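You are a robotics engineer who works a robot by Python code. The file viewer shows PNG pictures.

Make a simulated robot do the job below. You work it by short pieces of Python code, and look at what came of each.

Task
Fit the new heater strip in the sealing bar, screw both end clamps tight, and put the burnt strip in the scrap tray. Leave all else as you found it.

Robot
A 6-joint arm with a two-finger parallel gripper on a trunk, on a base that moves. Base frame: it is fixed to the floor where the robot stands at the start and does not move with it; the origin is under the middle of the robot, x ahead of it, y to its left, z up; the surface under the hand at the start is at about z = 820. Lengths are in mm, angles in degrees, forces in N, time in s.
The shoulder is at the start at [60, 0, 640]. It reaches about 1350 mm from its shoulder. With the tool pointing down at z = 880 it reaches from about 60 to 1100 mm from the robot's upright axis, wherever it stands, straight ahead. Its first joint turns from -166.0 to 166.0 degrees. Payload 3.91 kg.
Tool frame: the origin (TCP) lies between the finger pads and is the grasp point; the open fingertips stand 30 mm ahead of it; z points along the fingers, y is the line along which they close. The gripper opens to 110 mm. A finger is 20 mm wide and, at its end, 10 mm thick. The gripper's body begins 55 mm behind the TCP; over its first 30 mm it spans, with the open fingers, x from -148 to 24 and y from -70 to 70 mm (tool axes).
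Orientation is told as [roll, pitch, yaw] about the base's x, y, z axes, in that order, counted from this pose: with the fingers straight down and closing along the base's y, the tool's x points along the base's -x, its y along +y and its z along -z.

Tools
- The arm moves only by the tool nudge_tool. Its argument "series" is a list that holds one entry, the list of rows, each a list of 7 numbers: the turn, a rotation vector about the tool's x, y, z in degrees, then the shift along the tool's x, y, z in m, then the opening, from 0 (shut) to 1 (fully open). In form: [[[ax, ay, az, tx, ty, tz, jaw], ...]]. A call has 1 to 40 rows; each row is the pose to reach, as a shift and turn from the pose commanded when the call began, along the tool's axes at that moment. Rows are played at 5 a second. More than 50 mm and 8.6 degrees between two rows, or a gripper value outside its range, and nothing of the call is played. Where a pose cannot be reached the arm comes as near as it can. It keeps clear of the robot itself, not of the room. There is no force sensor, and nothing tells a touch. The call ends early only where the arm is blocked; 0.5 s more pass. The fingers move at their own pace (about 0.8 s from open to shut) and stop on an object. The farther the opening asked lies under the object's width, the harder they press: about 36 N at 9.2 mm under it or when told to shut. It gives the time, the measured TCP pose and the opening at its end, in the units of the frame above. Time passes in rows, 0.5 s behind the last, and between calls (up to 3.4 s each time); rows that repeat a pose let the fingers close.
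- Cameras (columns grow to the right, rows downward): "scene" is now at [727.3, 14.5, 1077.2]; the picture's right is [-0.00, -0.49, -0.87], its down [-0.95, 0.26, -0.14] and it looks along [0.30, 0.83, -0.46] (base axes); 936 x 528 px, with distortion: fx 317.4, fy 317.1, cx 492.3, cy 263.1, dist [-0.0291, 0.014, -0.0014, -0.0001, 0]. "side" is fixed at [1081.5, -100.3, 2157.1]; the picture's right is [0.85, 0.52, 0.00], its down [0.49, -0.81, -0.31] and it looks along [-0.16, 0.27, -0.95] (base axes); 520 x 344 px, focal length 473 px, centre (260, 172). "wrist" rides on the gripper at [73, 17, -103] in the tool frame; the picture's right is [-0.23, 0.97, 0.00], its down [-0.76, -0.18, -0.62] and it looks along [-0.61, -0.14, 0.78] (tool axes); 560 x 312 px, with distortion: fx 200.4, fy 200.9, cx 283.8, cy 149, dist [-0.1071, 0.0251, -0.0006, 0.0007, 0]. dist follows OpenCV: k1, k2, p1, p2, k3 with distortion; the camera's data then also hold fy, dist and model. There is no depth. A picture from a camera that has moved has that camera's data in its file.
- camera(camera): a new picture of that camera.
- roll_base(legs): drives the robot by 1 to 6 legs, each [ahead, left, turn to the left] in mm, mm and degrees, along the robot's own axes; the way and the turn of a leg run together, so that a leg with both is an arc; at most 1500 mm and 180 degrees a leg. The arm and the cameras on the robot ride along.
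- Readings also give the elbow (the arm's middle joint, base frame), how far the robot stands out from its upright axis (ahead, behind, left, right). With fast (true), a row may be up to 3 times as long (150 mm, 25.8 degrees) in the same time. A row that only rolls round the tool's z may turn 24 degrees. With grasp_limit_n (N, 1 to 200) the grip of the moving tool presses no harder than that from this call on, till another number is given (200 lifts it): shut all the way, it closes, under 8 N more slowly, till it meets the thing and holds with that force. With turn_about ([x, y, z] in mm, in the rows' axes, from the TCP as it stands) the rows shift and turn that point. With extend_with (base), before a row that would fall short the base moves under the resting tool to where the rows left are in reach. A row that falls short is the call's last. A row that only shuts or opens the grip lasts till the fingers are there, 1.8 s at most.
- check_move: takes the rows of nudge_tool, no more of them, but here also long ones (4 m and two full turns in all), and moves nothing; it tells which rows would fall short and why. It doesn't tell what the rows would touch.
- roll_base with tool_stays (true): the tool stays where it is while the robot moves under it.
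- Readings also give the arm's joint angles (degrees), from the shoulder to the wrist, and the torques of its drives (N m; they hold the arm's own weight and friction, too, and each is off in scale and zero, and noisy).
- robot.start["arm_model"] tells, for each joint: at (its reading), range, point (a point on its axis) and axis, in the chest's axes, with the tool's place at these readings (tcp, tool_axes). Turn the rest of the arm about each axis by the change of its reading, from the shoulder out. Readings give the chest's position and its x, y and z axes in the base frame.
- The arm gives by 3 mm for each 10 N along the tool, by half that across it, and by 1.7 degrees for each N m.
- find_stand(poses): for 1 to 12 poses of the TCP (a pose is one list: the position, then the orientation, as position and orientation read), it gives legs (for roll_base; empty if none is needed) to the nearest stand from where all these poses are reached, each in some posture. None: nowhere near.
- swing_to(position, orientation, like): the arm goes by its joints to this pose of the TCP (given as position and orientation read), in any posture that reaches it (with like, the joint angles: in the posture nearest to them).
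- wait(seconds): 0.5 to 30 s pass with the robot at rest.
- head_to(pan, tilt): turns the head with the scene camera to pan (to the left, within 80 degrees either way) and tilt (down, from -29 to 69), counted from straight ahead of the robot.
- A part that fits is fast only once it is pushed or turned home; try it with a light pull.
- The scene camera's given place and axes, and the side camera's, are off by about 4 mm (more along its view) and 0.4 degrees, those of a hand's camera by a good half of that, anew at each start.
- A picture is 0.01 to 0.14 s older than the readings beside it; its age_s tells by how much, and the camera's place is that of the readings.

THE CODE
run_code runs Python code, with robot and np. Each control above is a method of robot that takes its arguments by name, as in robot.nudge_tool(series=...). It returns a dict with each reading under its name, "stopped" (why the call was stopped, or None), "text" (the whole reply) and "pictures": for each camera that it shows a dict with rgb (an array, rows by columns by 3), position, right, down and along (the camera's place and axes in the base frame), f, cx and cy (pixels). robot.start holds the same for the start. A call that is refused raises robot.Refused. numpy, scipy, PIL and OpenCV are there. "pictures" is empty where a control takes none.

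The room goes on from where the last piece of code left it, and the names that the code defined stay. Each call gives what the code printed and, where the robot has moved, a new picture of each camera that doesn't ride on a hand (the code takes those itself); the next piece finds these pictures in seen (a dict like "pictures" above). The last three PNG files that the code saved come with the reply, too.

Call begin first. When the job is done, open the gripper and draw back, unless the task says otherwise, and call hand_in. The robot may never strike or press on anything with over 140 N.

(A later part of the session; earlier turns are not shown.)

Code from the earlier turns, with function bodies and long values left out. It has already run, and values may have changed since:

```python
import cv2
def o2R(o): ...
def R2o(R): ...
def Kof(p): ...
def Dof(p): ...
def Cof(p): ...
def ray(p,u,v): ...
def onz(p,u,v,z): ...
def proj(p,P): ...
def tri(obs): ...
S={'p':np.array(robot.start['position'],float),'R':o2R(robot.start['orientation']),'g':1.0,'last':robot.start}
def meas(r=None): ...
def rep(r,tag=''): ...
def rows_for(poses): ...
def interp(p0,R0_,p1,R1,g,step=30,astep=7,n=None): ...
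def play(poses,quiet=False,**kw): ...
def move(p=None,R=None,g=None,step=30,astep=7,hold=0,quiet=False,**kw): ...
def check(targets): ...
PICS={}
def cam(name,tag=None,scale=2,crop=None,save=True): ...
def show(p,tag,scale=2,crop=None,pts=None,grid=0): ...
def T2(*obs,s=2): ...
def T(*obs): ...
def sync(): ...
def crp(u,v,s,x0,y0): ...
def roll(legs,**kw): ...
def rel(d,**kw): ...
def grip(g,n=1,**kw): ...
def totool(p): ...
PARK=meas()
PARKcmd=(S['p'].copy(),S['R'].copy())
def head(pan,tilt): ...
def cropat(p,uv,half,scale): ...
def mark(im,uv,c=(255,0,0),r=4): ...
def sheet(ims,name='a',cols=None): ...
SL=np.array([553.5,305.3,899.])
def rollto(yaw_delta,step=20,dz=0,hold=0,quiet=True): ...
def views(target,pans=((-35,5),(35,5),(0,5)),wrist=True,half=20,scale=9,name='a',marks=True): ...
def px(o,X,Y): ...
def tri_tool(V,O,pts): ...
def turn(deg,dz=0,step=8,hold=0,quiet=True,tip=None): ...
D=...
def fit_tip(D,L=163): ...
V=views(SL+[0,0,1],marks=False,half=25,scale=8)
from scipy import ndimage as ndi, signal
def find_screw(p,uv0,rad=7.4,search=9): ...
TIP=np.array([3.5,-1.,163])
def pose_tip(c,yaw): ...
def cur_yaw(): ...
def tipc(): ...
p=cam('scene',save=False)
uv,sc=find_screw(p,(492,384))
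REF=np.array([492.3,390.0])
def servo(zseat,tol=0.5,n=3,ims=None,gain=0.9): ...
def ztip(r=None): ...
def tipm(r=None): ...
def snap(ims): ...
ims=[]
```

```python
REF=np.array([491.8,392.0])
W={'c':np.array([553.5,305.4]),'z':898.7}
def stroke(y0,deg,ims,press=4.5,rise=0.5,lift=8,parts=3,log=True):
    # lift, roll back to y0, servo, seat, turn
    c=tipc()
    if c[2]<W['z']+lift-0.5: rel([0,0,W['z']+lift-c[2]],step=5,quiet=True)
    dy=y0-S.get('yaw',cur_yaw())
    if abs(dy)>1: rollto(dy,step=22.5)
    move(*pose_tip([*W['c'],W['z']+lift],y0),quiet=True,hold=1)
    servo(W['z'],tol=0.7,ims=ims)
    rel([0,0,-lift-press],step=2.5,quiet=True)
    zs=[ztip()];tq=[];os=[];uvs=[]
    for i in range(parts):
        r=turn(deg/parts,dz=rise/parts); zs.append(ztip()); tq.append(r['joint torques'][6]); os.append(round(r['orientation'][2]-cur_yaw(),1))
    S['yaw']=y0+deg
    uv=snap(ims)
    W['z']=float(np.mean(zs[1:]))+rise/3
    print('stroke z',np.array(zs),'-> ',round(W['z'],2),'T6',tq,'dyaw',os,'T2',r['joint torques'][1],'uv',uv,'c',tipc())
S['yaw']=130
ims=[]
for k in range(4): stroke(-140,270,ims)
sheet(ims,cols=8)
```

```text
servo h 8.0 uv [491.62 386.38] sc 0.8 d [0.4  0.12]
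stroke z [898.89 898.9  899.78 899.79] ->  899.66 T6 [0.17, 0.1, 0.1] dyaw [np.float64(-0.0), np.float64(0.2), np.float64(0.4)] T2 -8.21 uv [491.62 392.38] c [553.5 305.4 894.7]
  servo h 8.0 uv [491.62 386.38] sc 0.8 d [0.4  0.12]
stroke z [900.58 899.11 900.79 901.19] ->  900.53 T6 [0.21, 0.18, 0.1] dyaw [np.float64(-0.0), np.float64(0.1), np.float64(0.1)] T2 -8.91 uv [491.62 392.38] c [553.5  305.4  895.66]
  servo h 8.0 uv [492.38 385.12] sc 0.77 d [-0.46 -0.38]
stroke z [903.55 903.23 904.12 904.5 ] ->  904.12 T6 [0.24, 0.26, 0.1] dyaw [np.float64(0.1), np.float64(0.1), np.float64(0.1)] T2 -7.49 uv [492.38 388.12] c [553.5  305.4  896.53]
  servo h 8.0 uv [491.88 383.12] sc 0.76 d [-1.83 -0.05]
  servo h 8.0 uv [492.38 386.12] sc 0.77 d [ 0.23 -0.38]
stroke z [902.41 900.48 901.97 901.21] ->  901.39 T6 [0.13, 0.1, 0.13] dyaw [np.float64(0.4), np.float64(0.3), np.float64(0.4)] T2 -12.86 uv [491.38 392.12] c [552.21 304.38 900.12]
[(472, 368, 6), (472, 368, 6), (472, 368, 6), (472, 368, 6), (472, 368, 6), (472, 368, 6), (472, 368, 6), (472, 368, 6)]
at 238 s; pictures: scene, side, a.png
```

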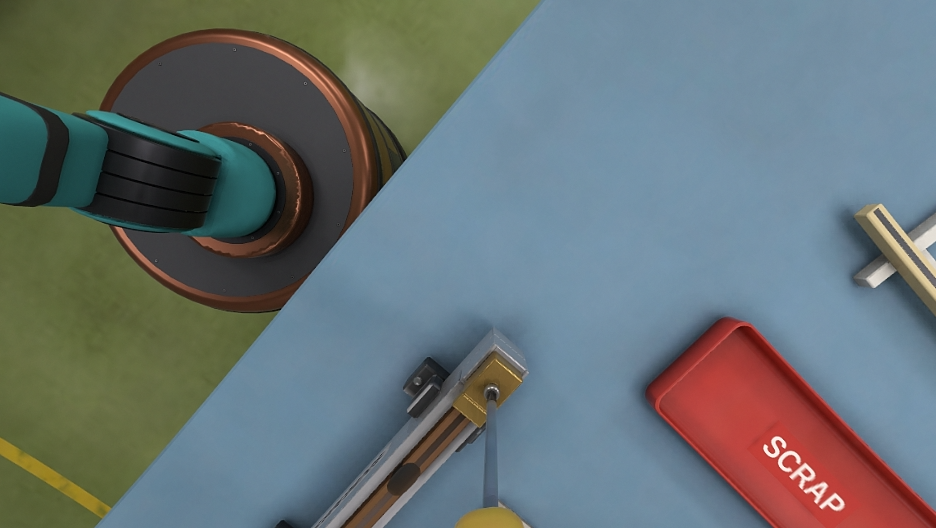

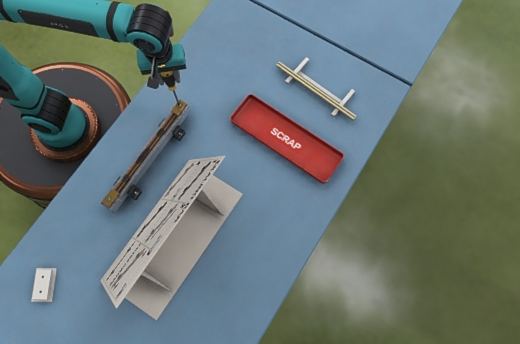

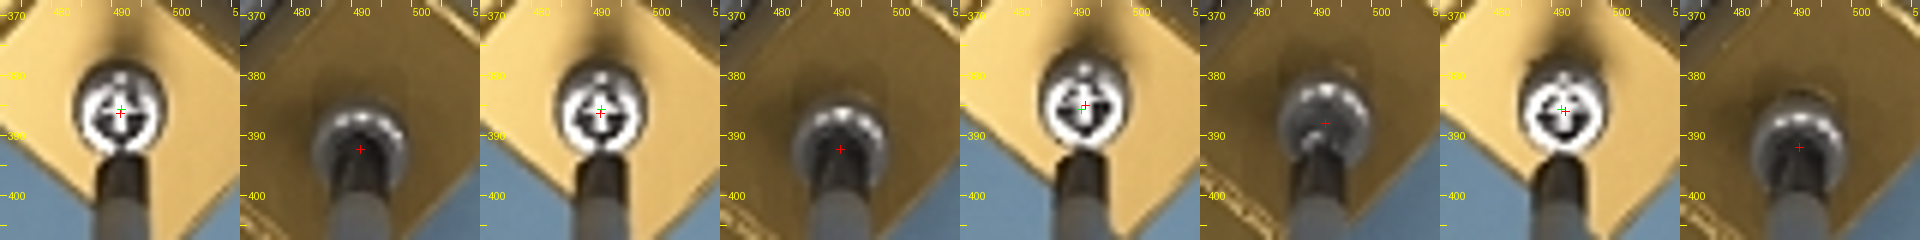

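```python
def seat(y0,ims,press=4.5,lift=8,tries=3,zt=2.0):
    c=tipc()
    if c[2]<W['z']+lift-0.5: rel([0,0,W['z']+lift-c[2]],step=5,quiet=True)
    dy=y0-S.get('yaw',cur_yaw())
    if abs(dy)>1: rollto(dy,step=22.5)
    S['yaw']=y0
    move(*pose_tip([*W['c'],W['z']+lift],y0),quiet=True)
    for t in range(tries):
        rel([0,0,W['z']+5.5-tipc()[2]],step=2.5,quiet=True,hold=1)
        servo(W['z'],tol=0.55,ims=ims if t==0 else None)
        rel([0,0,-5.5-press],step=2.5,quiet=True,hold=1)
        z=ztip(); p=cam('scene',save=False); uv,sc=find_screw(p,REF,search=6)
        ok=abs(uv[1]-REF[1])<1.8 and abs(uv[0]-REF[0])<2
        if ok: return z
        print('  not seated',z,uv)
        rel([0,0,lift+press],step=5,quiet=True)
    raise RuntimeError('no seat')
def stroke(y0,deg,ims,press=4.5,rise=0.7,lift=8,parts=3):
    zs=[seat(y0,ims,press,lift)];tq=[];os=[]
    for i in range(parts):
        r=turn(deg/parts,dz=rise/parts); zs.append(ztip()); tq.append(r['joint torques'][6]); os.append(round(float(r['orientation'][2]-cur_yaw()),1))
    S['yaw']=y0+deg
    uv=snap(ims)
    W['z']=float(np.mean(zs))+rise/2
    print('stroke z',np.array(zs),'-> ',round(W['z'],2),'T6',tq,'dyaw',os,'T2',r['joint torques'][1],'uv',uv,'c',tipc())
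ims=[]
for k in range(4): stroke(-140,270,ims)
sheet(ims,cols=8)
```

```text
servo h 5.5 uv [492.62 386.38] sc 0.79 d [-0.93 -0.54]
  servo h 5.5 uv [491.62 387.12] sc 0.79 d [-0.42  0.12]
stroke z [902.22 902.09 902.39 901.89] ->  902.5 T6 [0.11, 0.27, 0.12] dyaw [-0.0, 0.0, -0.1] T2 -10.83 uv [491.12 392.12] c [552.54 305.24 897.59]
  servo h 5.5 uv [492.38 385.88] sc 0.79 d [-1.27 -0.38]
  servo h 5.5 uv [492.62 387.38] sc 0.79 d [-0.25 -0.54]
  servo h 5.5 uv [491.62 388.38] sc 0.76 d [0.44 0.12]
stroke z [903.22 901.59 901.58 902.11] ->  902.47 T6 [0.33, 0.12, 0.28] dyaw [-0.1, 0.2, -0.2] T2 -12.16 uv [491.12 391.88] c [551.92 305.16 898.7 ]
  servo h 5.5 uv [494.38 387.62] sc 0.8 d [-0.07 -1.69]
  servo h 5.5 uv [491.88 387.62] sc 0.78 d [-0.07 -0.05]
stroke z [902.79 901.49 901.69 903.21] ->  902.64 T6 [0.07, 0.1, 0.1] dyaw [-0.0, 0.3, -0.0] T2 -12.31 uv [491.62 392.12] c [552.47 306.53 898.67]
  servo h 5.5 uv [493.88 385.38] sc 0.79 d [-1.62 -1.37]
  servo h 5.5 uv [491.38 386.88] sc 0.78 d [-0.59  0.28]
  servo h 5.5 uv [492.12 388.62] sc 0.75 d [ 0.61 -0.21]
  servo h 5.5 uv [492.12 388.62] sc 0.76 d [ 0.61 -0.21]
stroke z [902.13 901.98 902.09 902.22] ->  902.45 T6 [0.07, 0.21, 0.13] dyaw [-0.1, 0.1, -0.0] T2 -12.27 uv [491.38 391.38] c [551.65 305.37 898.84]
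[(472, 368, 6), (472, 368, 6), (472, 368, 6), (472, 368, 6), (472, 368, 6), (472, 368, 6), (472, 368, 6), (472, 368, 6)]
at 301 s; pictures: scene, side, a.png
```

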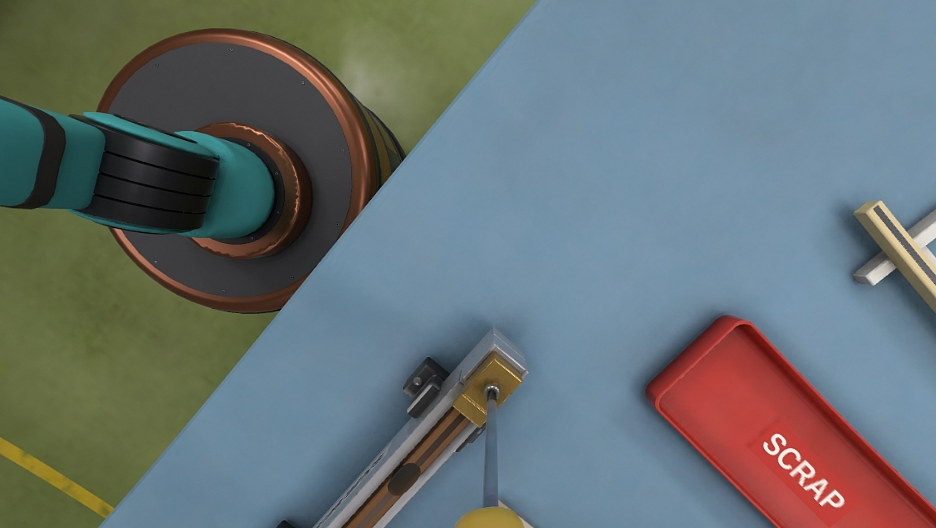

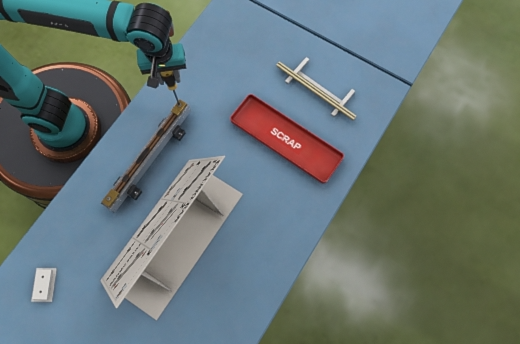

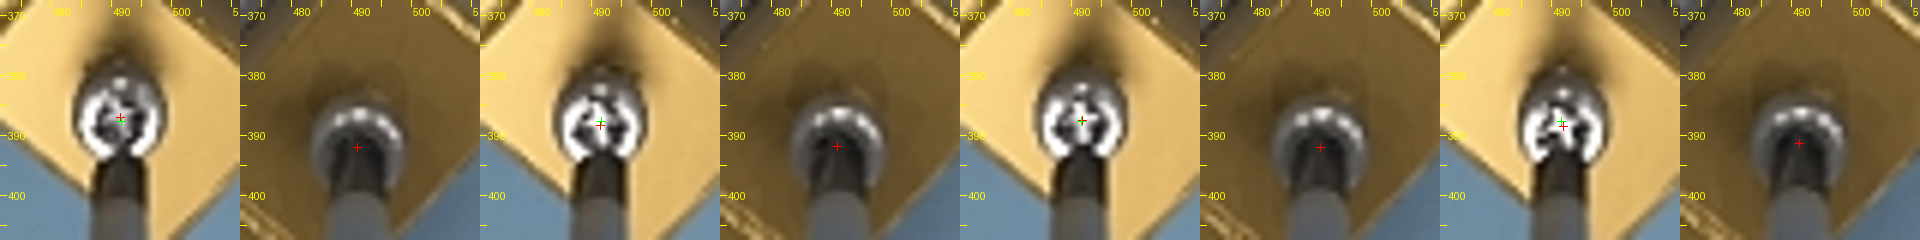

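```python
rel([0,0,12],step=3,quiet=True); rel([0,0,30],step=15)
V=views(SL+[0,0,3],marks=False,half=25,scale=8,pans=((-35,5),(35,5),(0,5)),wrist=False,name='b')
rollto(-130); S['yaw']=0
move(*pose_tip([547.5,-29.5,940],0))
rollto(-175); S['yaw']=-175
move(*pose_tip([547.5,-29.5,908],-175),step=10)
p=cam('scene',save=False); uv,sc=find_screw(p,(492,384)); print(uv,sc)
sheet([mark(cropat(p,(492,390),20,8),uv)])
```

```text
t 302.9 pos [ 548.3  307.3 1104.7] ori [-0.3, 0.1, 130.0] grip 32.8 err [-0.33 -0.11  0.86] [ 0.12 -0.29  0.  ] J [-21.5, -6.6, 0.0, 93.4, 0.0, 92.8, -110.0] 
[(156, 386, 8), (790, 389, 8), (471, 346, 8)]
 t 312.9 pos [ 551.3  -30.6 1102.1] ori [0.1, 0.1, 0.4] grip 32.6 err [ 0.3 -2.1 -0.9] [0.1 0.1 0.4] J [16.2, -6.9, 0.0, 93.9, 0.1, 93.0, -18.0] 
 t 316.3 pos [ 545.8  -32.3 1070.3] ori [-0.3, 0.1, -174.6] grip 32.6 err [ 1.7 -1.5 -0.7] [ 0.31 -0.07  0.4 ] J [16.6, -7.7, 0.0, 98.0, 0.3, 89.6, 156.5] 
[490.62 382.88] 0.8459133801881477
[(472, 370, 8)]
at 316 s; pictures: scene, side, b.png, a.png
```

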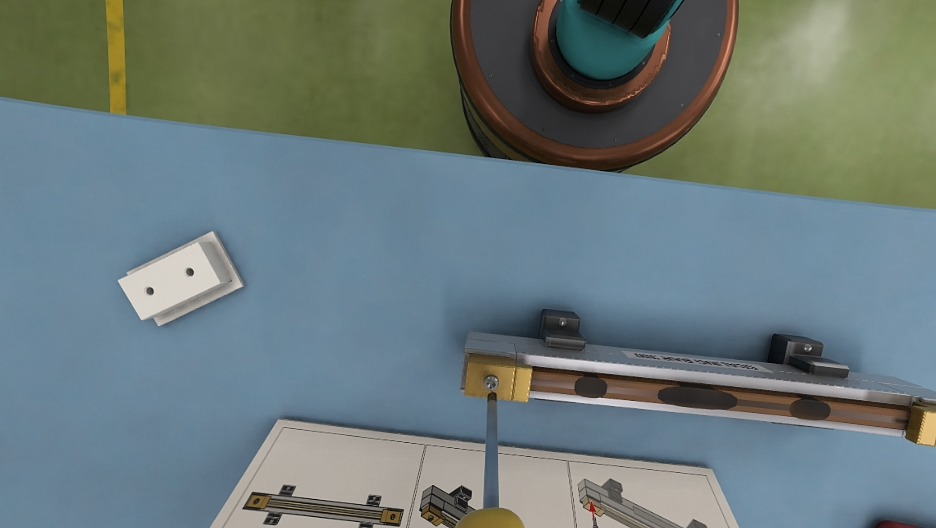

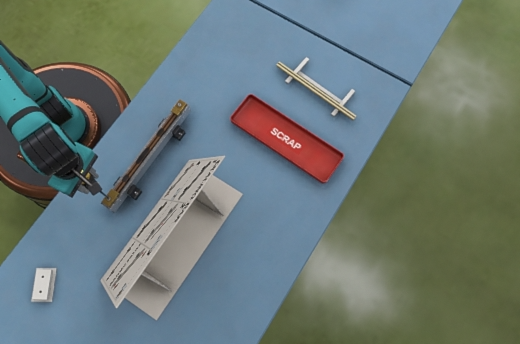

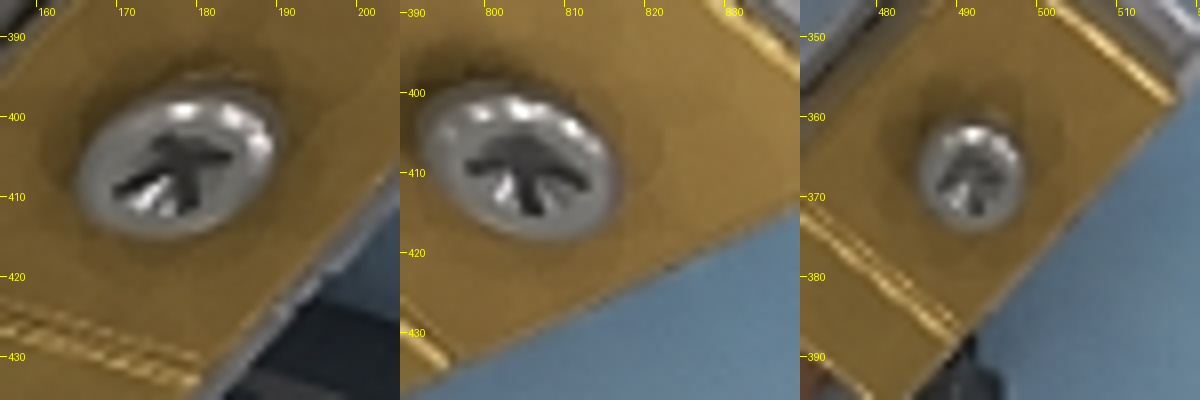

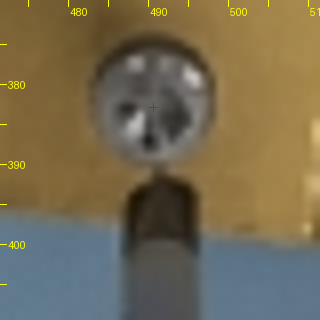

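```python
WL=dict(W); W={'c':np.array([546.5,-30.2]),'z':897.3}
ims=[]
for k in range(4):
    stroke(-175,270,ims)
    if k==0: W['c']=tipc()[:2].copy()
sheet(ims,cols=8)
```

```text
servo h 5.5 uv [491.12 390.12] sc 0.86 d [1.64 0.44]
  servo h 5.5 uv [492.12 387.62] sc 0.85 d [-0.07 -0.21]
  not seated 899.7138272285376 [491.88 388.62]
  servo h 5.5 uv [492.62 386.38] sc 0.85 d [-0.93 -0.54]
  servo h 5.5 uv [491.88 388.12] sc 0.85 d [ 0.27 -0.05]
stroke z [898.39 897.9  897.62 898.83] ->  898.54 T6 [0.16, 0.14, 0.07] dyaw [-0.1, 0.2, 0.1] T2 -8.21 uv [491.12 390.88] c [547.13 -30.06 893.5 ]
  servo h 5.5 uv [491.88 388.12] sc 0.84 d [ 0.27 -0.05]
stroke z [898.41 898.52 898.43 898.92] ->  898.92 T6 [0.21, 0.09, 0.09] dyaw [-0.3, 0.0, 0.2] T2 -7.9 uv [491.12 391.38] c [547.13 -30.06 894.74]
  servo h 5.5 uv [491.38 389.88] sc 0.83 d [1.47 0.28]
  servo h 5.5 uv [491.88 388.38] sc 0.84 d [ 0.44 -0.05]
stroke z [899.28 898.82 898.66 899.2 ] ->  899.34 T6 [0.2, 0.16, 0.17] dyaw [0.2, 0.2, -0.0] T2 -7.65 uv [490.62 392.12] c [548.47 -30.19 895.12]
  servo h 5.5 uv [491.38 387.62] sc 0.82 d [-0.07  0.28]
stroke z [899.08 899.59 898.9  899.53] ->  899.62 T6 [0.06, 0.15, 0.07] dyaw [-0.0, 0.0, -0.1] T2 -8.06 uv [490.88 391.88] c [547.13 -30.06 895.54]
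[(472, 368, 6), (472, 368, 6), (472, 368, 6), (472, 368, 6), (472, 368, 6), (472, 368, 6), (472, 368, 6), (472, 368, 6)]
at 377 s; pictures: scene, side, a.png
```

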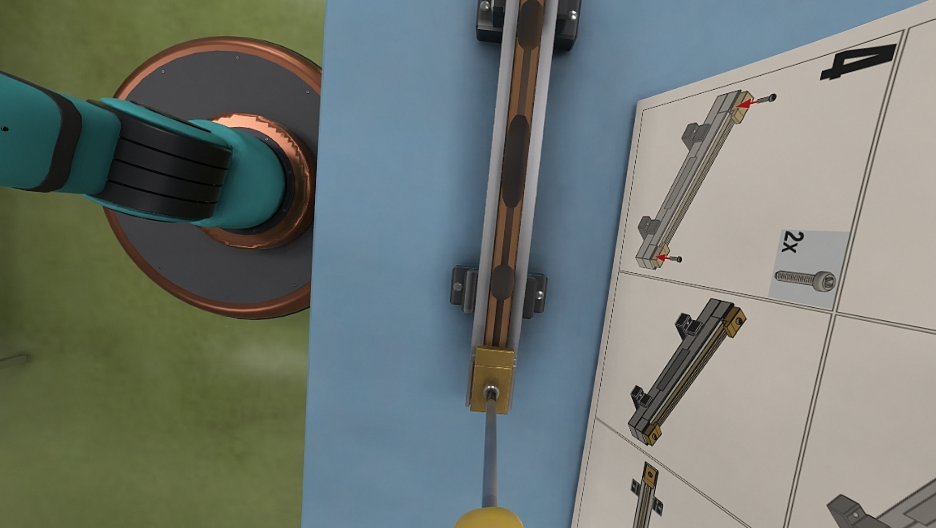

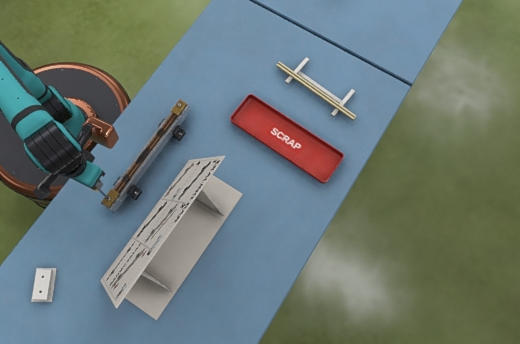

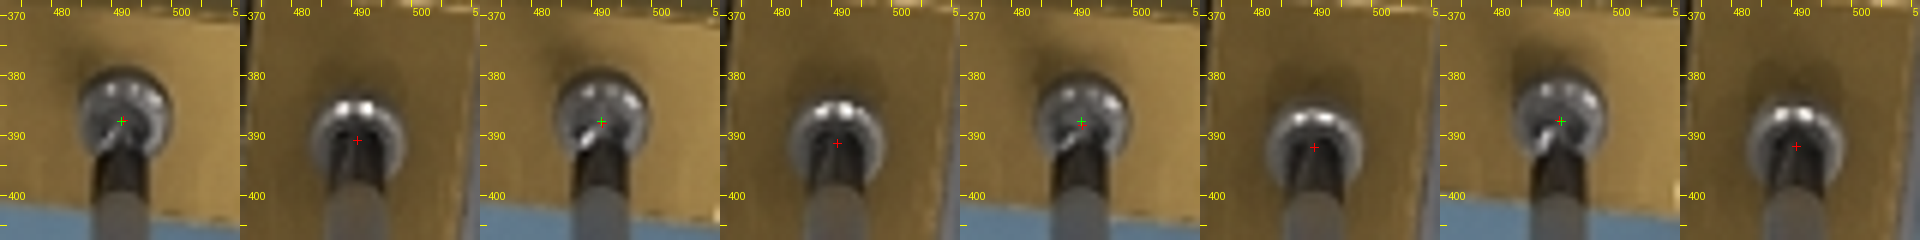

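```python
ims=[]
for k in range(6):
    stroke(-175,270,ims)
sheet(ims,cols=6)
```

```text
servo h 5.5 uv [490.38 389.12] sc 0.81 d [0.96 0.94]
  servo h 5.5 uv [491.12 387.62] sc 0.8 d [-0.07  0.44]
stroke z [901.29 901.71 900.91 901.01] ->  901.58 T6 [0.22, 0.24, 0.27] dyaw [-0.0, -0.2, -0.1] T2 -6.45 uv [490.62 391.62] c [548.06 -30.82 895.82]
  servo h 5.5 uv [490.88 387.62] sc 0.81 d [-0.07  0.61]
  servo h 5.5 uv [491.12 387.88] sc 0.81 d [0.1  0.44]
stroke z [901.61 902.12 902.72 900.81] ->  902.17 T6 [0.13, 0.12, 0.2] dyaw [0.2, -0.1, 0.1] T2 -7.85 uv [490.88 391.12] c [547.11 -30.61 897.78]
  servo h 5.5 uv [492.62 388.88] sc 0.79 d [ 0.78 -0.54]
  servo h 5.5 uv [492.38 388.62] sc 0.78 d [ 0.61 -0.38]
  servo h 5.5 uv [491.38 387.38] sc 0.79 d [-0.25  0.28]
stroke z [901.38 902.51 901.76 900.81] ->  901.97 T6 [0.17, 0.19, 0.12] dyaw [-0.2, 0.0, 0.3] T2 -8.31 uv [490.38 392.12] c [548.31 -29.12 898.37]
  servo h 5.5 uv [490.88 388.62] sc 0.78 d [0.61 0.61]
  servo h 5.5 uv [491.12 388.88] sc 0.79 d [0.78 0.44]
  servo h 5.5 uv [492.62 387.12] sc 0.79 d [-0.42 -0.54]
  servo h 5.5 uv [492.62 387.38] sc 0.79 d [-0.25 -0.54]
stroke z [901.28 901.5  901.41 900.9 ] ->  901.62 T6 [0.22, 0.14, 0.26] dyaw [-0.1, 0.1, 0.1] T2 -8.24 uv [490.62 391.88] c [548.05 -30.44 898.17]
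  servo h 5.5 uv [490.88 389.88] sc 0.79 d [1.47 0.61]
  servo h 5.5 uv [492.38 388.62] sc 0.78 d [ 0.61 -0.38]
  servo h 5.5 uv [492.12 386.12] sc 0.79 d [-1.1  -0.21]
  servo h 5.5 uv [492.38 388.62] sc 0.78 d [ 0.61 -0.38]
stroke z [901.39 902.01 901.83 901.62] ->  902.06 T6 [0.1, 0.25, 0.22] dyaw [0.2, 0.0, 0.1] T2 -8.32 uv [490.62 391.88] c [548.01 -29.99 897.82]
  servo h 5.5 uv [491.62 389.62] sc 0.78 d [1.3  0.12]
  servo h 5.5 uv [491.88 386.62] sc 0.79 d [-0.76 -0.05]
  servo h 5.5 uv [491.38 387.62] sc 0.8 d [-0.07  0.28]
stroke z [901.58 901.4  901.82 900.4 ] ->  901.65 T6 [0.21, 0.11, 0.23] dyaw [0.1, 0.2, -0.1] T2 -8.8 uv [490.88 391.88] c [547.62 -30.07 898.26]
[(472, 368, 6), (472, 368, 6), (472, 368, 6), (472, 368, 6), (472, 368, 6), (472, 368, 6), (472, 368, 6), (472, 368, 6), (472, 368, 6), (472, 368, 6), (472, 368, 6), (472, 368, 6)]
at 471 s; pictures: scene, side, a.png
```

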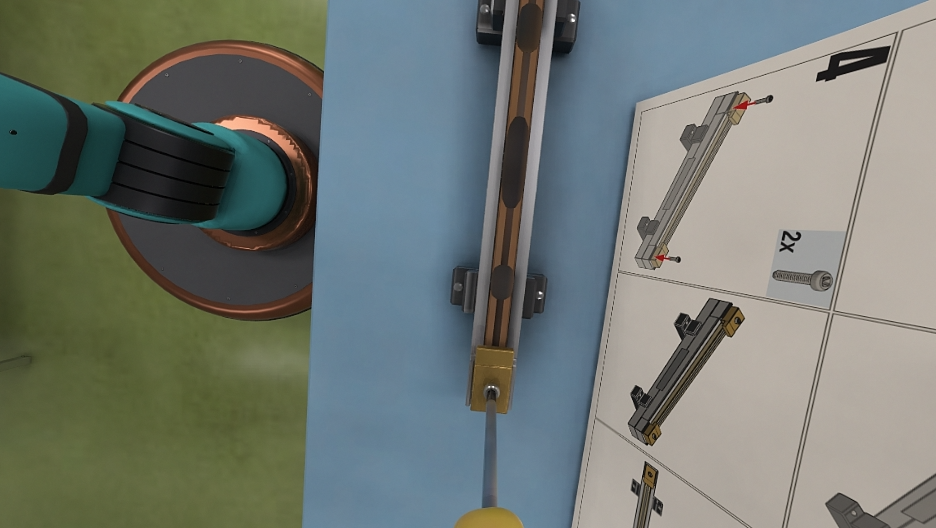

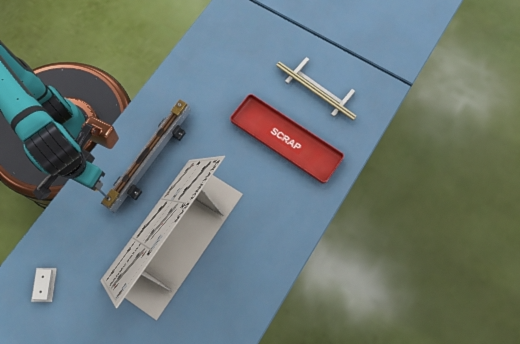

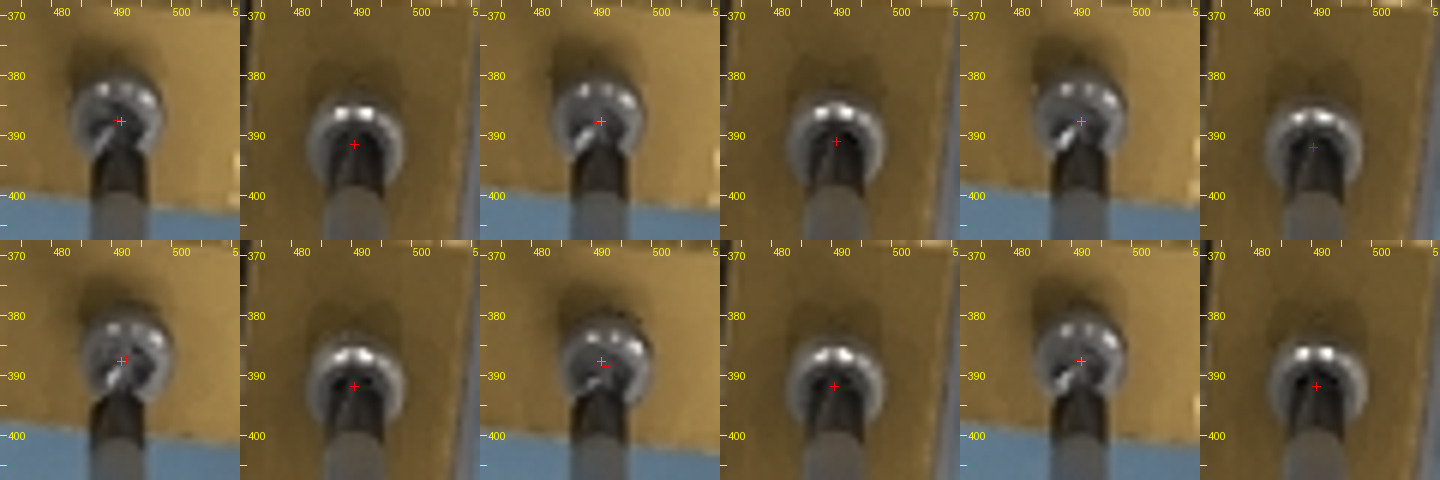

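```python
WR=dict(W)
rel([0,0,12],step=3,quiet=True); rel([0,0,40],step=15)
rollto(-95); S['yaw']=0
move([500,450,1130],[0,0,0])
move([400,560,1100],[0,-45,-1])
move(PARKcmd[0]+[0,0,140],PARKcmd[1])
head(0,35)
move(PARKcmd[0]+[0,0,20],PARKcmd[1],step=20)
move(PARKcmd[0]+[0,0,0.5],PARKcmd[1],step=5)
p=cam('scene',save=False)
print(PARK[0],S['last']['joint torques'])
```

```text
t 472.9 pos [ 546.2  -27.5 1109.2] ori [0.0, -0.4, 94.9] grip 32.2 err [-0.12 -0.83 -4.06] [ 0.4   0.03 -0.1 ] J [16.0, -7.3, 0.0, 93.4, 0.4, 93.8, -112.4] 
 t 479.0 pos [ 502.1  448.1 1130.1] ori [0.1, -0.1, 0.5] grip 32.2 err [ 2.1 -1.9  0.1] [ 0.1 -0.1  0.5] J [-37.3, -3.7, 0.0, 87.9, -0.1, 95.6, 35.4] 
 t 480.9 pos [ 399.   558.4 1101.1] ori [0.6, -44.8, -1.2] grip 32.2 err [-1.  -1.6  1.1] [0.43 0.19 0.22] J [-66.8, -11.7, 0.0, 104.8, -43.0, 70.9, 75.1] 
 t 482.8 pos [424.7 619.9 974.1] ori [3.2, -87.8, -4.2] grip 32.2 err [-1.3 -1.4 -1.4] [ 0.12 -0.01 -0.  ] J [-73.1, -1.3, 0.0, 123.2, -97.5, 74.1, 122.8] 
 t 485.8 pos [426.1 620.7 854.7] ori [2.8, -87.6, -3.8] grip 32.2 err [ 0.1 -0.6 -0.8] [ 0.12  0.2  -0.  ] J [-73.1, 6.0, 0.0, 129.8, -101.1, 76.3, 137.0] 
 t 487.0 pos [425.5 620.4 836.3] ori [1.5, -87.8, -2.7] grip 32.2 err [-0.5 -0.9  0.3] [ 0.06 -0.   -0.2 ] J [-73.1, 7.4, 0.0, 130.7, -101.8, 77.0, 139.4] 
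[424.5 620.4 835.4] [-2.34, -22.44, -4.03, -12.44, -0.7, 0.47, 0.14]
at 487 s; pictures: scene, side
```

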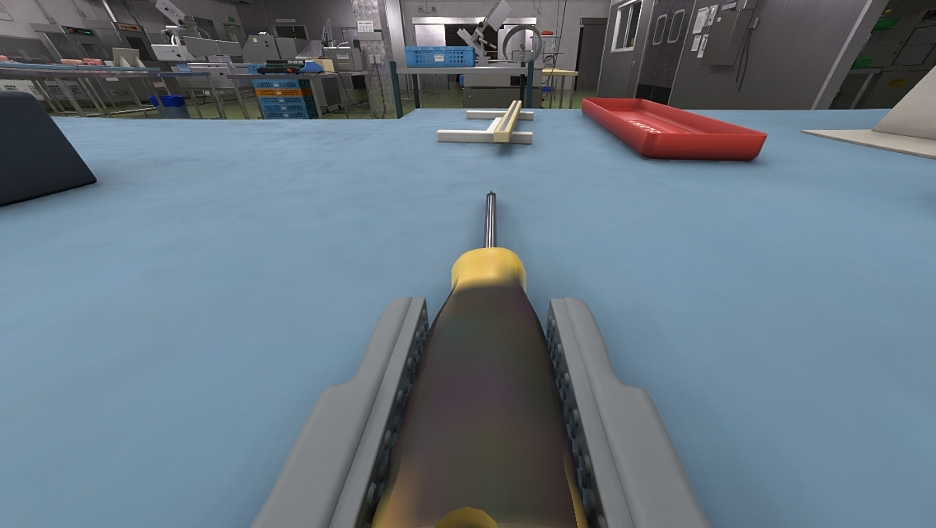

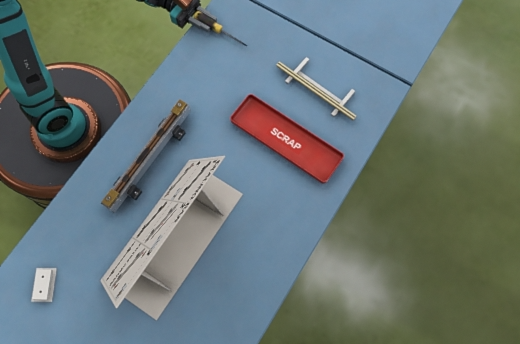

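```python
rel([0,0,-1],quiet=True)
grip(0.33,2); grip(0.42,2); grip(0.55,2)
rel([-100,2,4],step=15)
p=cam('scene','pk7',save=False)
move([320,600,980],[0,-70,-1])
move([430,330,960],[0,-60,0])
head(0,20)
move([470,305,900],[0,-75,0],step=20)
p=cam('scene','L1',scale=4,crop=(370,180,670,400))
```

```text
t 488.2 pos [426.  620.3 833.6] ori [0.6, -88.0, -1.4] grip 36.3 err [ 0.  -1.  -1.4] [ 0.02 -0.2   0.2 ] J [-73.1, 7.5, 0.0, 130.9, -101.9, 77.0, 139.6] 
 t 489.0 pos [425.9 620.1 833.2] ori [-1.0, -87.9, 0.2] grip 46.3 err [-0.1 -1.2 -1.8] [-0.04 -0.1   0.2 ] J [-73.1, 7.5, 0.0, 130.9, -101.9, 77.0, 139.6] 
 t 489.8 pos [425.2 621.9 833.8] ori [-2.4, -87.8, 1.5] grip 60.4 err [-0.8  0.6 -1.2] [-0.09 -0.    0.1 ] J [-73.2, 7.5, 0.0, 130.8, -101.8, 77.0, 139.4] 
 t 491.6 pos [325.1 622.1 838.4] ori [-3.0, -87.9, 2.1] grip 60.4 err [-0.9 -1.2 -0.6] [-0.11 -0.1   0.1 ] J [-84.0, 5.6, 0.0, 132.8, -93.6, 84.0, 138.4] 
 t 493.2 pos [318.1 598.8 981.5] ori [-0.1, -69.9, -0.7] grip 60.4 err [-1.9 -1.2  1.5] [-0.03  0.1   0.21] J [-83.1, -8.4, 0.0, 122.4, -74.3, 75.3, 110.7] 
 t 496.3 pos [428.4 330.2 957.6] ori [0.7, -59.7, -0.6] grip 60.4 err [-1.6  0.2 -2.4] [0.35 0.3  0.01] J [-47.2, -29.8, 0.0, 136.8, -63.9, 43.5, 83.4] 
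 t 498.9 pos [471.1 306.1 898.7] ori [1.4, -75.2, -1.3] grip 60.4 err [ 1.1  1.1 -1.3] [ 0.36 -0.2   0.05] J [-40.8, -25.2, 0.0, 146.5, -105.7, 39.3, 122.1]
at 499 s; pictures: scene, side, L1.png
```

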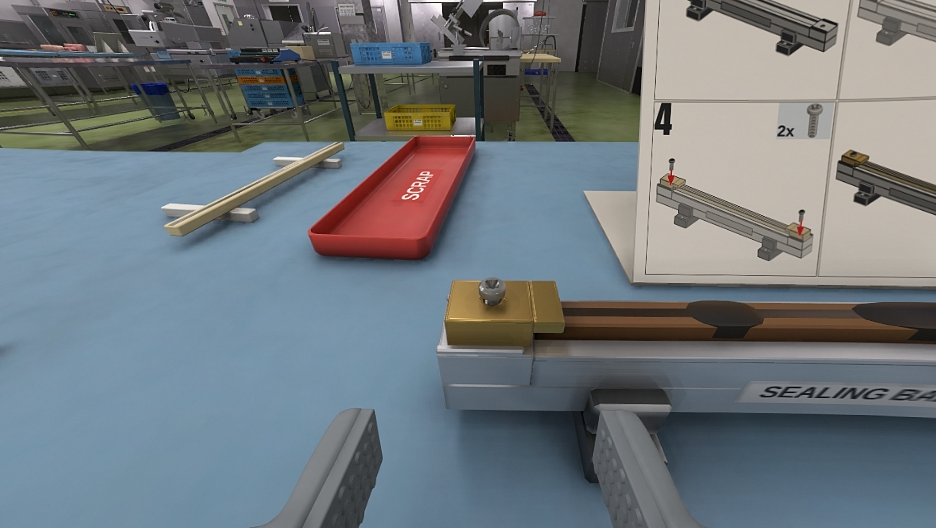

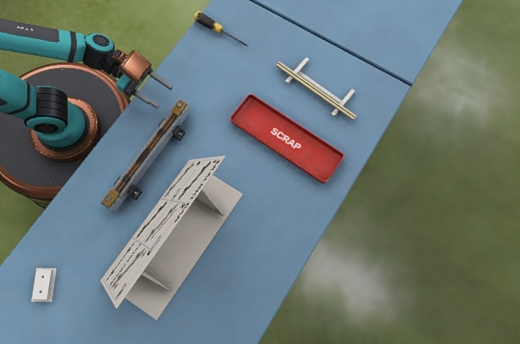

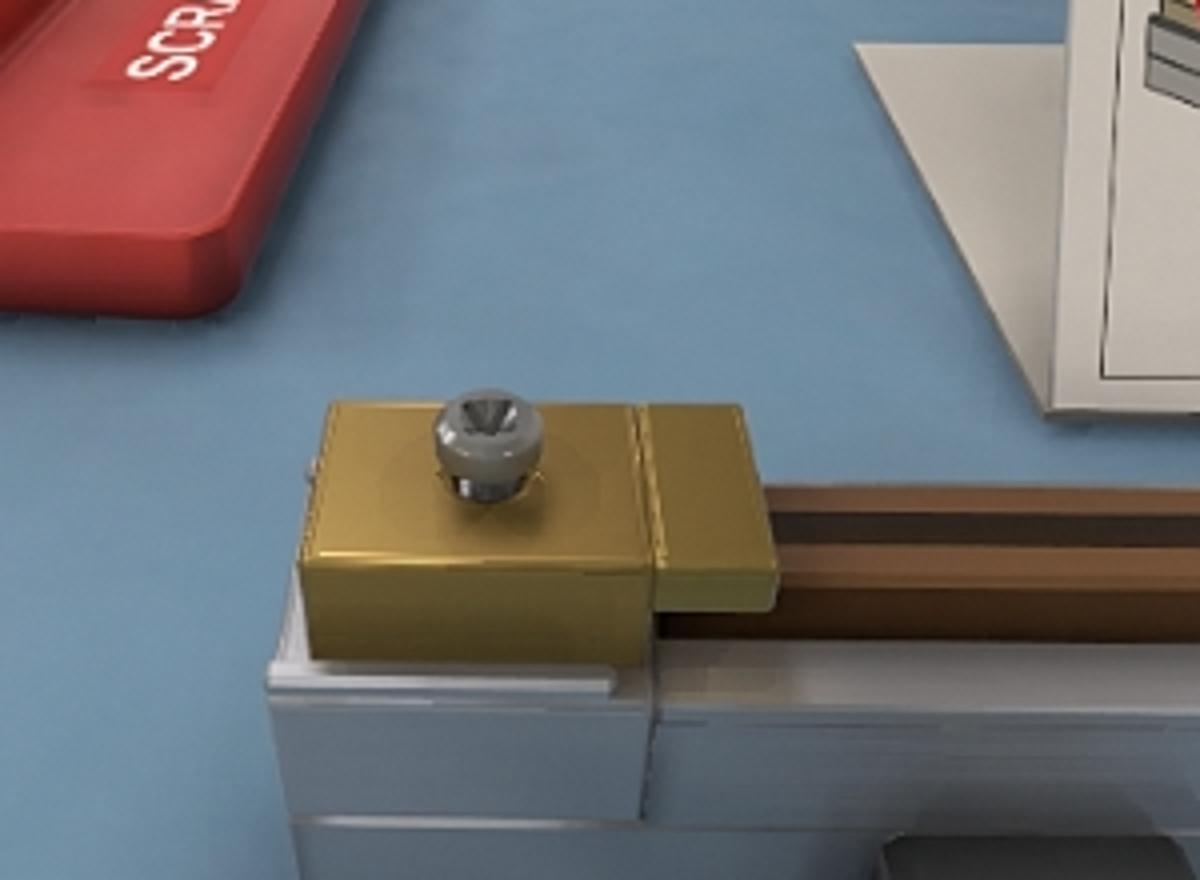

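```python
move([450,305,980],[0,-50,0],g=0.38)
move([553,306,1000],[0,0,0])
rollto(89)
head(0,50)
move([553,306,945],[0,0,89],step=15)
p=cam('scene','L2',save=False)
q=totool(p); print(q['position'],q['along'])
p=cam('wrist','L2w',scale=4,crop=(200,40,380,200))
```

```text
t 500.2 pos [450.8 303.3 978.7] ori [0.4, -49.9, 0.1] grip 42.4 err [ 0.8 -1.7 -1.3] [0.26 0.1  0.41] J [-38.0, -29.1, 0.0, 131.2, -41.9, 42.3, 59.0] 
 t 502.2 pos [554.  306.5 999.6] ori [0.3, -0.1, 0.3] grip 42.4 err [ 1.   0.5 -0.4] [ 0.3 -0.1  0.3] J [-21.2, -6.6, 0.0, 104.3, 0.2, 81.9, 19.4] 
 t 506.7 pos [552.5 305.5 943.1] ori [0.0, 0.0, 89.0] grip 42.4 err [-0.5 -0.5 -1.9] [-0.  0.  0.] J [-21.2, -6.0, 0.0, 109.6, 0.0, 76.4, -69.3] 
[-60.81   0.16 -39.2 ] [0.5  0.   0.87]
at 507 s; pictures: scene, side, L2w.png
```

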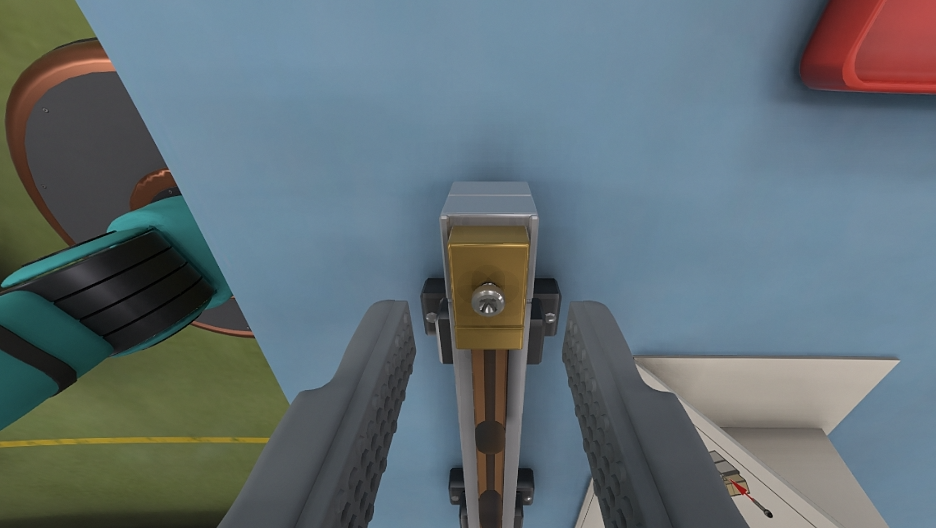

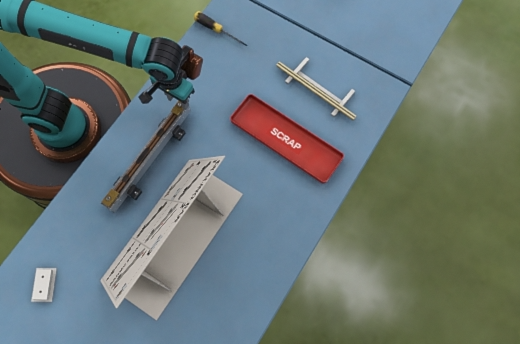

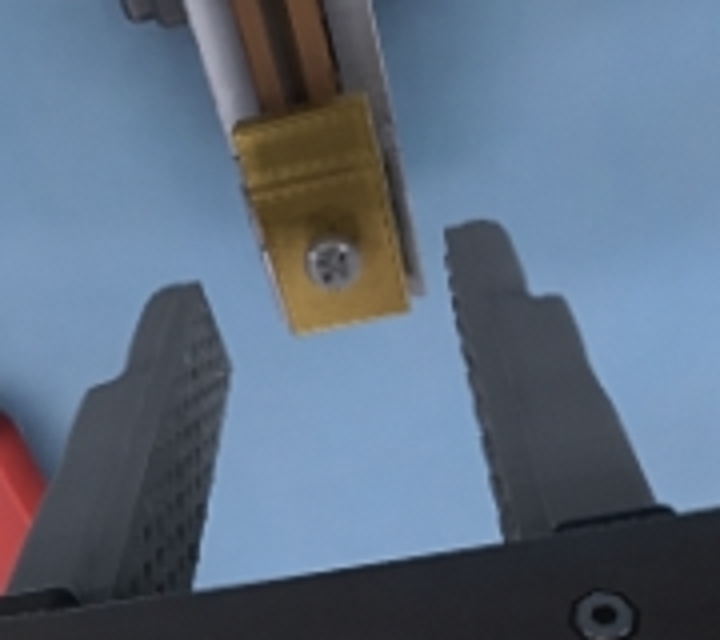

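```python
a,b=totool(PICS['L2']),totool(PICS['L2w'])
def w4(X,Y): return crp(X,Y,4,200,40)
print('screw',tri([(a,488,301),(b,*w4(332,265))]))
print('corner outer +y',tri([(a,448,245),(b,*w4(409,309))]))
print('corner outer -y',tri([(a,528,244),(b,*w4(293,334))]))
print('corner inner +y',tri([(a,457,349),(b,*w4(367,97))]))
print('corner inner -y',tri([(a,522,349),(b,*w4(236,130))]))
print('finger -y, -x corner',tri([(a,570,302),(b,*w4(232,372))]),'finger -y +x',tri([(a,562,352),(b,*w4(198,283))]))
print('finger +y, +x corner',tri([(a,415,350),(b,*w4(446,228))]))
```

```text
screw (array([ 1.72,  0.82, 44.32]), [1.03, 1.03])
corner outer +y (array([-15.56,  13.78,  50.72]), [0.7, 0.7])
corner outer -y (array([-15.83, -12.1 ,  50.76]), [1.26, 1.26])
corner inner +y (array([30.67, 13.84, 51.76]), [0.52, 0.52])
corner inner -y (array([ 30.49, -11.84,  51.56]), [0.66, 0.66])
finger -y, -x corner (array([ -9.  , -21.9 ,  29.36]), [1.36, 1.36]) finger -y +x (array([ 10.87, -22.29,  30.47]), [1.48, 1.48])
finger +y, +x corner (array([10.53, 23.52, 31.25]), [0.53, 0.53])
at 507 s; pictures: none, as the robot has not moved
```

```python
def trel(d,**kw): return move(S['p']+S['R']@np.array(d,float),**kw)
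trel([1,0.3,29],step=6)
grip(0.0,2,grasp_limit_n=25)
CL={'cmd':(S['p'].copy(),S['R'].copy()),'meas':meas()}
p=cam('scene','L3',save=False); b=cam('wrist','L3w',save=False)
ims=[cropat(p,(488,310),100,2)]
for d in (3,4,5):
    r=rel([0,0,d],step=2); print(r['joint torques'])
    p=cam('scene',save=False); ims.append(cropat(p,(488,310),100,2))
sheet(ims)
```

```text
t 508.1 pos [553.  304.6 915.6] ori [-0.1, 0.0, 89.0] grip 42.4 err [ 0.32 -0.41 -0.4 ] [-0.  -0.1 -0. ] J [-21.2, -5.5, 0.0, 112.2, 0.0, 73.3, -69.3] 
 t 509.5 pos [552.8 304.3 915.2] ori [0.2, 0.0, 89.0] grip 25.7 err [ 0.12 -0.71 -0.8 ] [ 0.   0.2 -0. ] J [-21.2, -5.5, 0.0, 112.2, 0.0, 73.4, -69.3] 
 t 510.3 pos [551.9 305.1 917.5] ori [0.2, 0.1, 89.0] grip 25.7 err [-0.78  0.09 -1.5 ] [-0.1  0.2 -0. ] J [-21.2, -5.6, 0.0, 111.9, 0.0, 73.7, -69.3] 
[-2.64, -16.63, -4.44, -17.78, -0.01, 0.01, 0.13]
 t 511.0 pos [552.2 304.8 920.9] ori [0.2, 0.1, 89.0] grip 25.7 err [-0.48 -0.21 -2.1 ] [-0.1  0.2 -0. ] J [-21.2, -5.7, 0.0, 111.6, 0.0, 74.1, -69.3] 
[-2.17, -16.59, -4.22, -17.55, -0.04, 0.01, 0.1]
 t 511.9 pos [552.8 303.4 927.4] ori [0.2, 0.1, 89.0] grip 25.7 err [ 0.12 -1.61 -0.6 ] [-0.1  0.2 -0. ] J [-21.1, -5.7, 0.0, 111.1, 0.0, 74.7, -69.3] 
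[-2.58, -16.86, -4.02, -17.7, -0.11, 0.02, 0.15]
[(388, 210, 2), (388, 210, 2), (388, 210, 2), (388, 210, 2)]
at 512 s; pictures: scene, side, a.png
```

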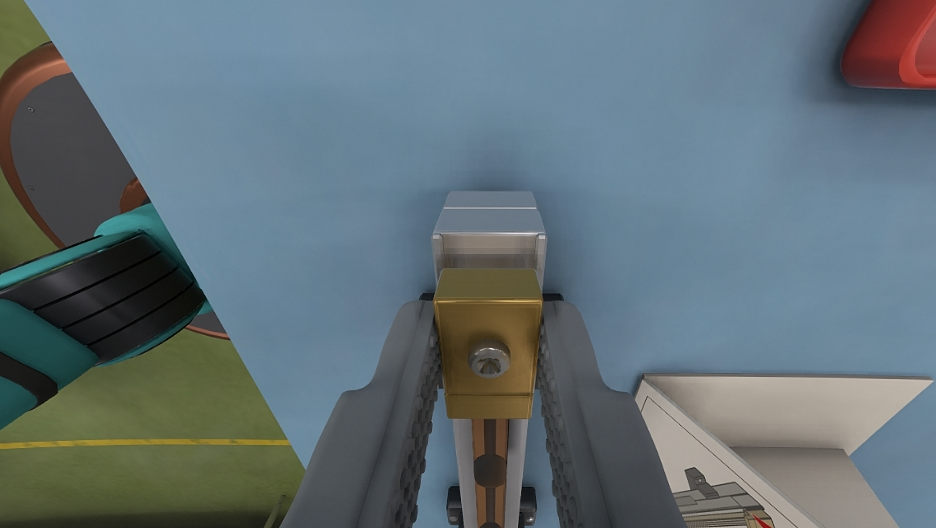

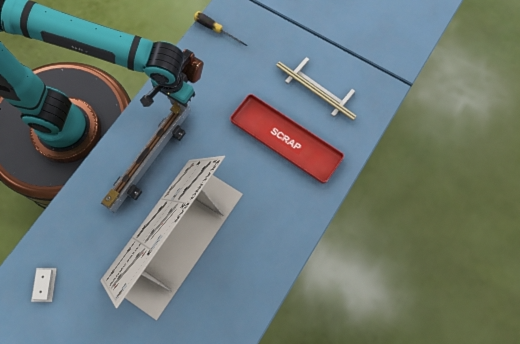

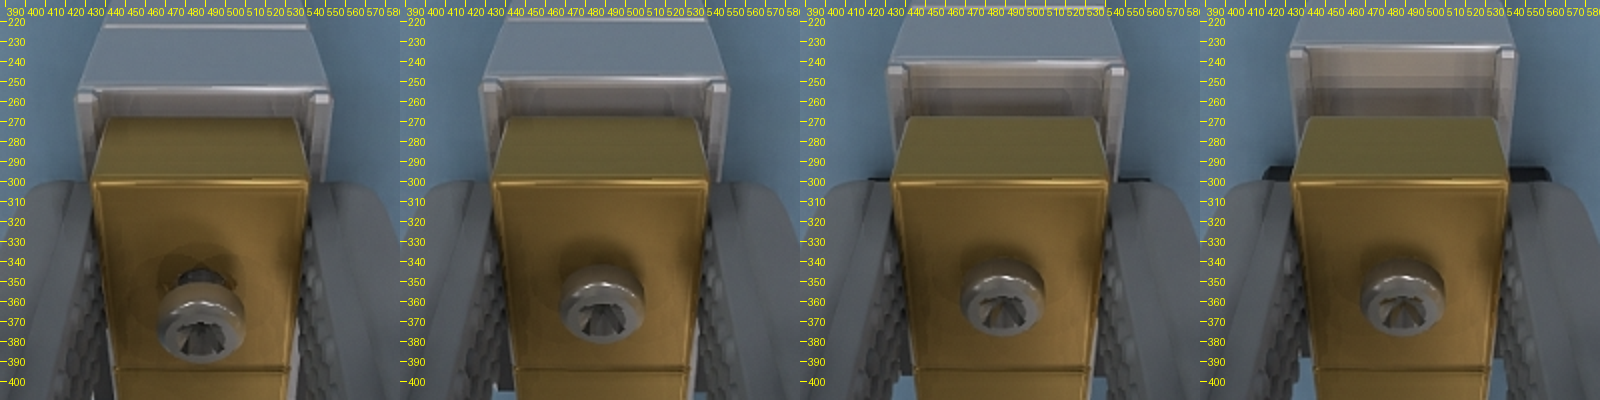

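```python
rel([0,0,10],step=3,quiet=True); p=cam('scene','L4',save=False); ims=[cropat(p,(488,270),100,2)]
rel([0,0,25],step=6); p=cam('scene','L5',save=False); ims.append(cropat(p,(488,240),100,2))
head(0,-8); p=cam('scene','L6',save=False); ims.append(cropat(p,(488,428),100,2))
b=cam('wrist','L5w',save=False); ims.append(cropat(b,(290,110),50,4))
head(0,50)
sheet(ims)
```

```text
t 514.5 pos [551.9 304.1 962.5] ori [0.2, 0.1, 89.0] grip 25.7 err [-0.78 -0.91 -0.5 ] [-0.1  0.2 -0. ] J [-21.2, -6.3, 0.0, 107.9, 0.0, 78.4, -69.3] 
[(388, 170, 2), (388, 140, 2), (388, 328, 2), (240, 60, 4)]
at 517 s; pictures: scene, side, a.png
```

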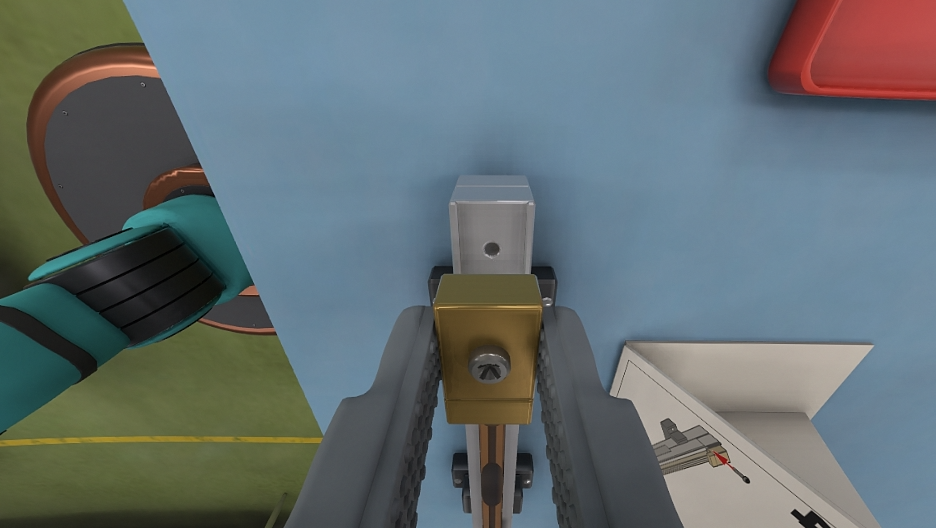

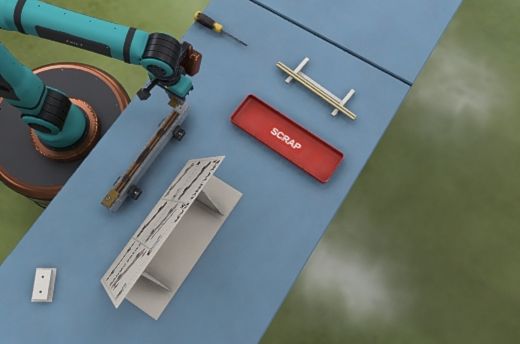

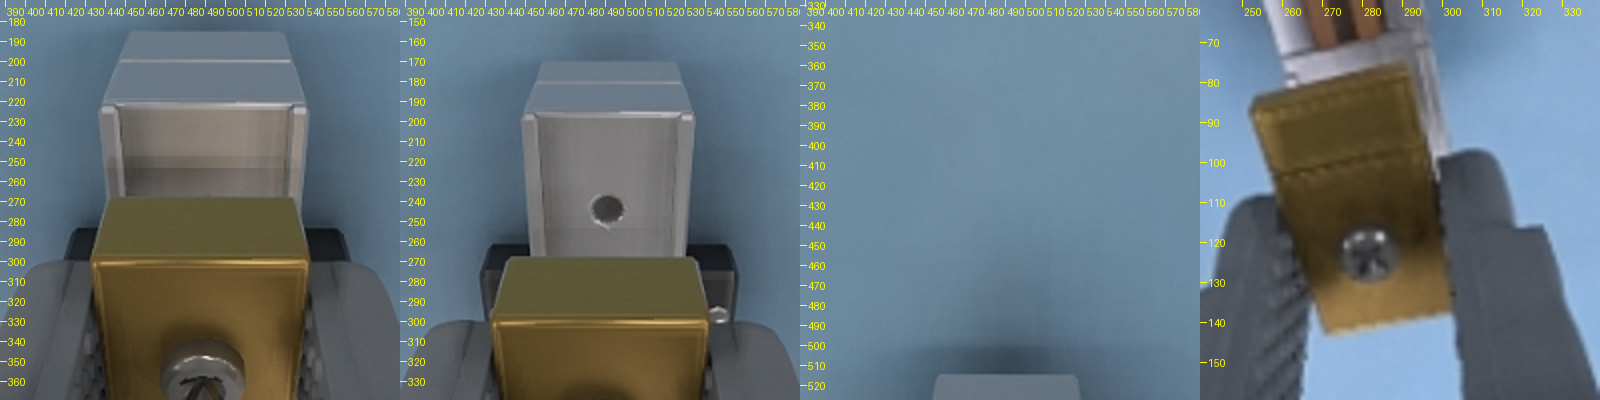

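```python
move([470,400,962],step=15)
move([470,400,876],step=15)
ims=[]
for z in (870,865,861,858):
    r=move([470,400,z],step=2); print(r['joint torques'])
    p=cam('scene',save=False); ims.append(cropat(p,(488,330),100,2))
sheet(ims)
```

```text
t 519.7 pos [468.6 399.9 960.2] ori [0.2, 0.1, 89.0] grip 25.7 err [-1.4 -0.1 -1.8] [-0.1  0.2 -0. ] J [-34.9, -9.3, 0.0, 111.0, 0.0, 78.4, -55.6] 
 t 521.2 pos [468.8 399.5 874.8] ori [0.3, 0.1, 89.0] grip 25.7 err [-1.2 -0.5 -1.2] [-0.09  0.3  -0.  ] J [-34.9, -7.5, 0.0, 118.4, 0.0, 69.3, -55.6] 
 t 522.2 pos [469.7 400.7 868.2] ori [0.2, 0.1, 89.0] grip 25.7 err [-0.3  0.7 -1.8] [-0.1  0.2 -0. ] J [-34.9, -7.4, 0.0, 118.9, 0.0, 68.5, -55.6] 
[-2.6, -14.91, -4.15, -17.1, -0.03, -0.09, 0.13]
 t 523.4 pos [469.  399.  864.1] ori [0.2, 0.1, 89.0] grip 25.7 err [-1.  -1.  -0.9] [-0.1  0.2 -0. ] J [-34.9, -7.2, 0.0, 119.4, 0.0, 67.9, -55.6] 
[-2.28, -14.9, -3.93, -17.18, 0.03, -0.03, 0.13]
 t 524.1 pos [469.  398.4 861.4] ori [0.2, 0.1, 89.0] grip 25.7 err [-1.  -1.6  0.4] [-0.1  0.2 -0. ] J [-34.9, -7.2, 0.0, 119.6, 0.0, 67.7, -55.6] 
[-2.38, -14.82, -4.3, -16.75, -0.07, -0.12, 0.1]
 t 524.8 pos [469.6 400.  857.2] ori [0.2, 0.1, 89.0] grip 25.7 err [-0.4  0.  -0.8] [-0.1  0.2 -0. ] J [-34.9, -7.0, 0.0, 119.9, 0.0, 67.3, -55.6] 
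[-1.97, -15.07, -4.11, -16.88, 0.0, -0.06, 0.1]
[(388, 230, 2), (388, 230, 2), (388, 230, 2), (388, 230, 2)]
at 525 s; pictures: scene, side, a.png
```

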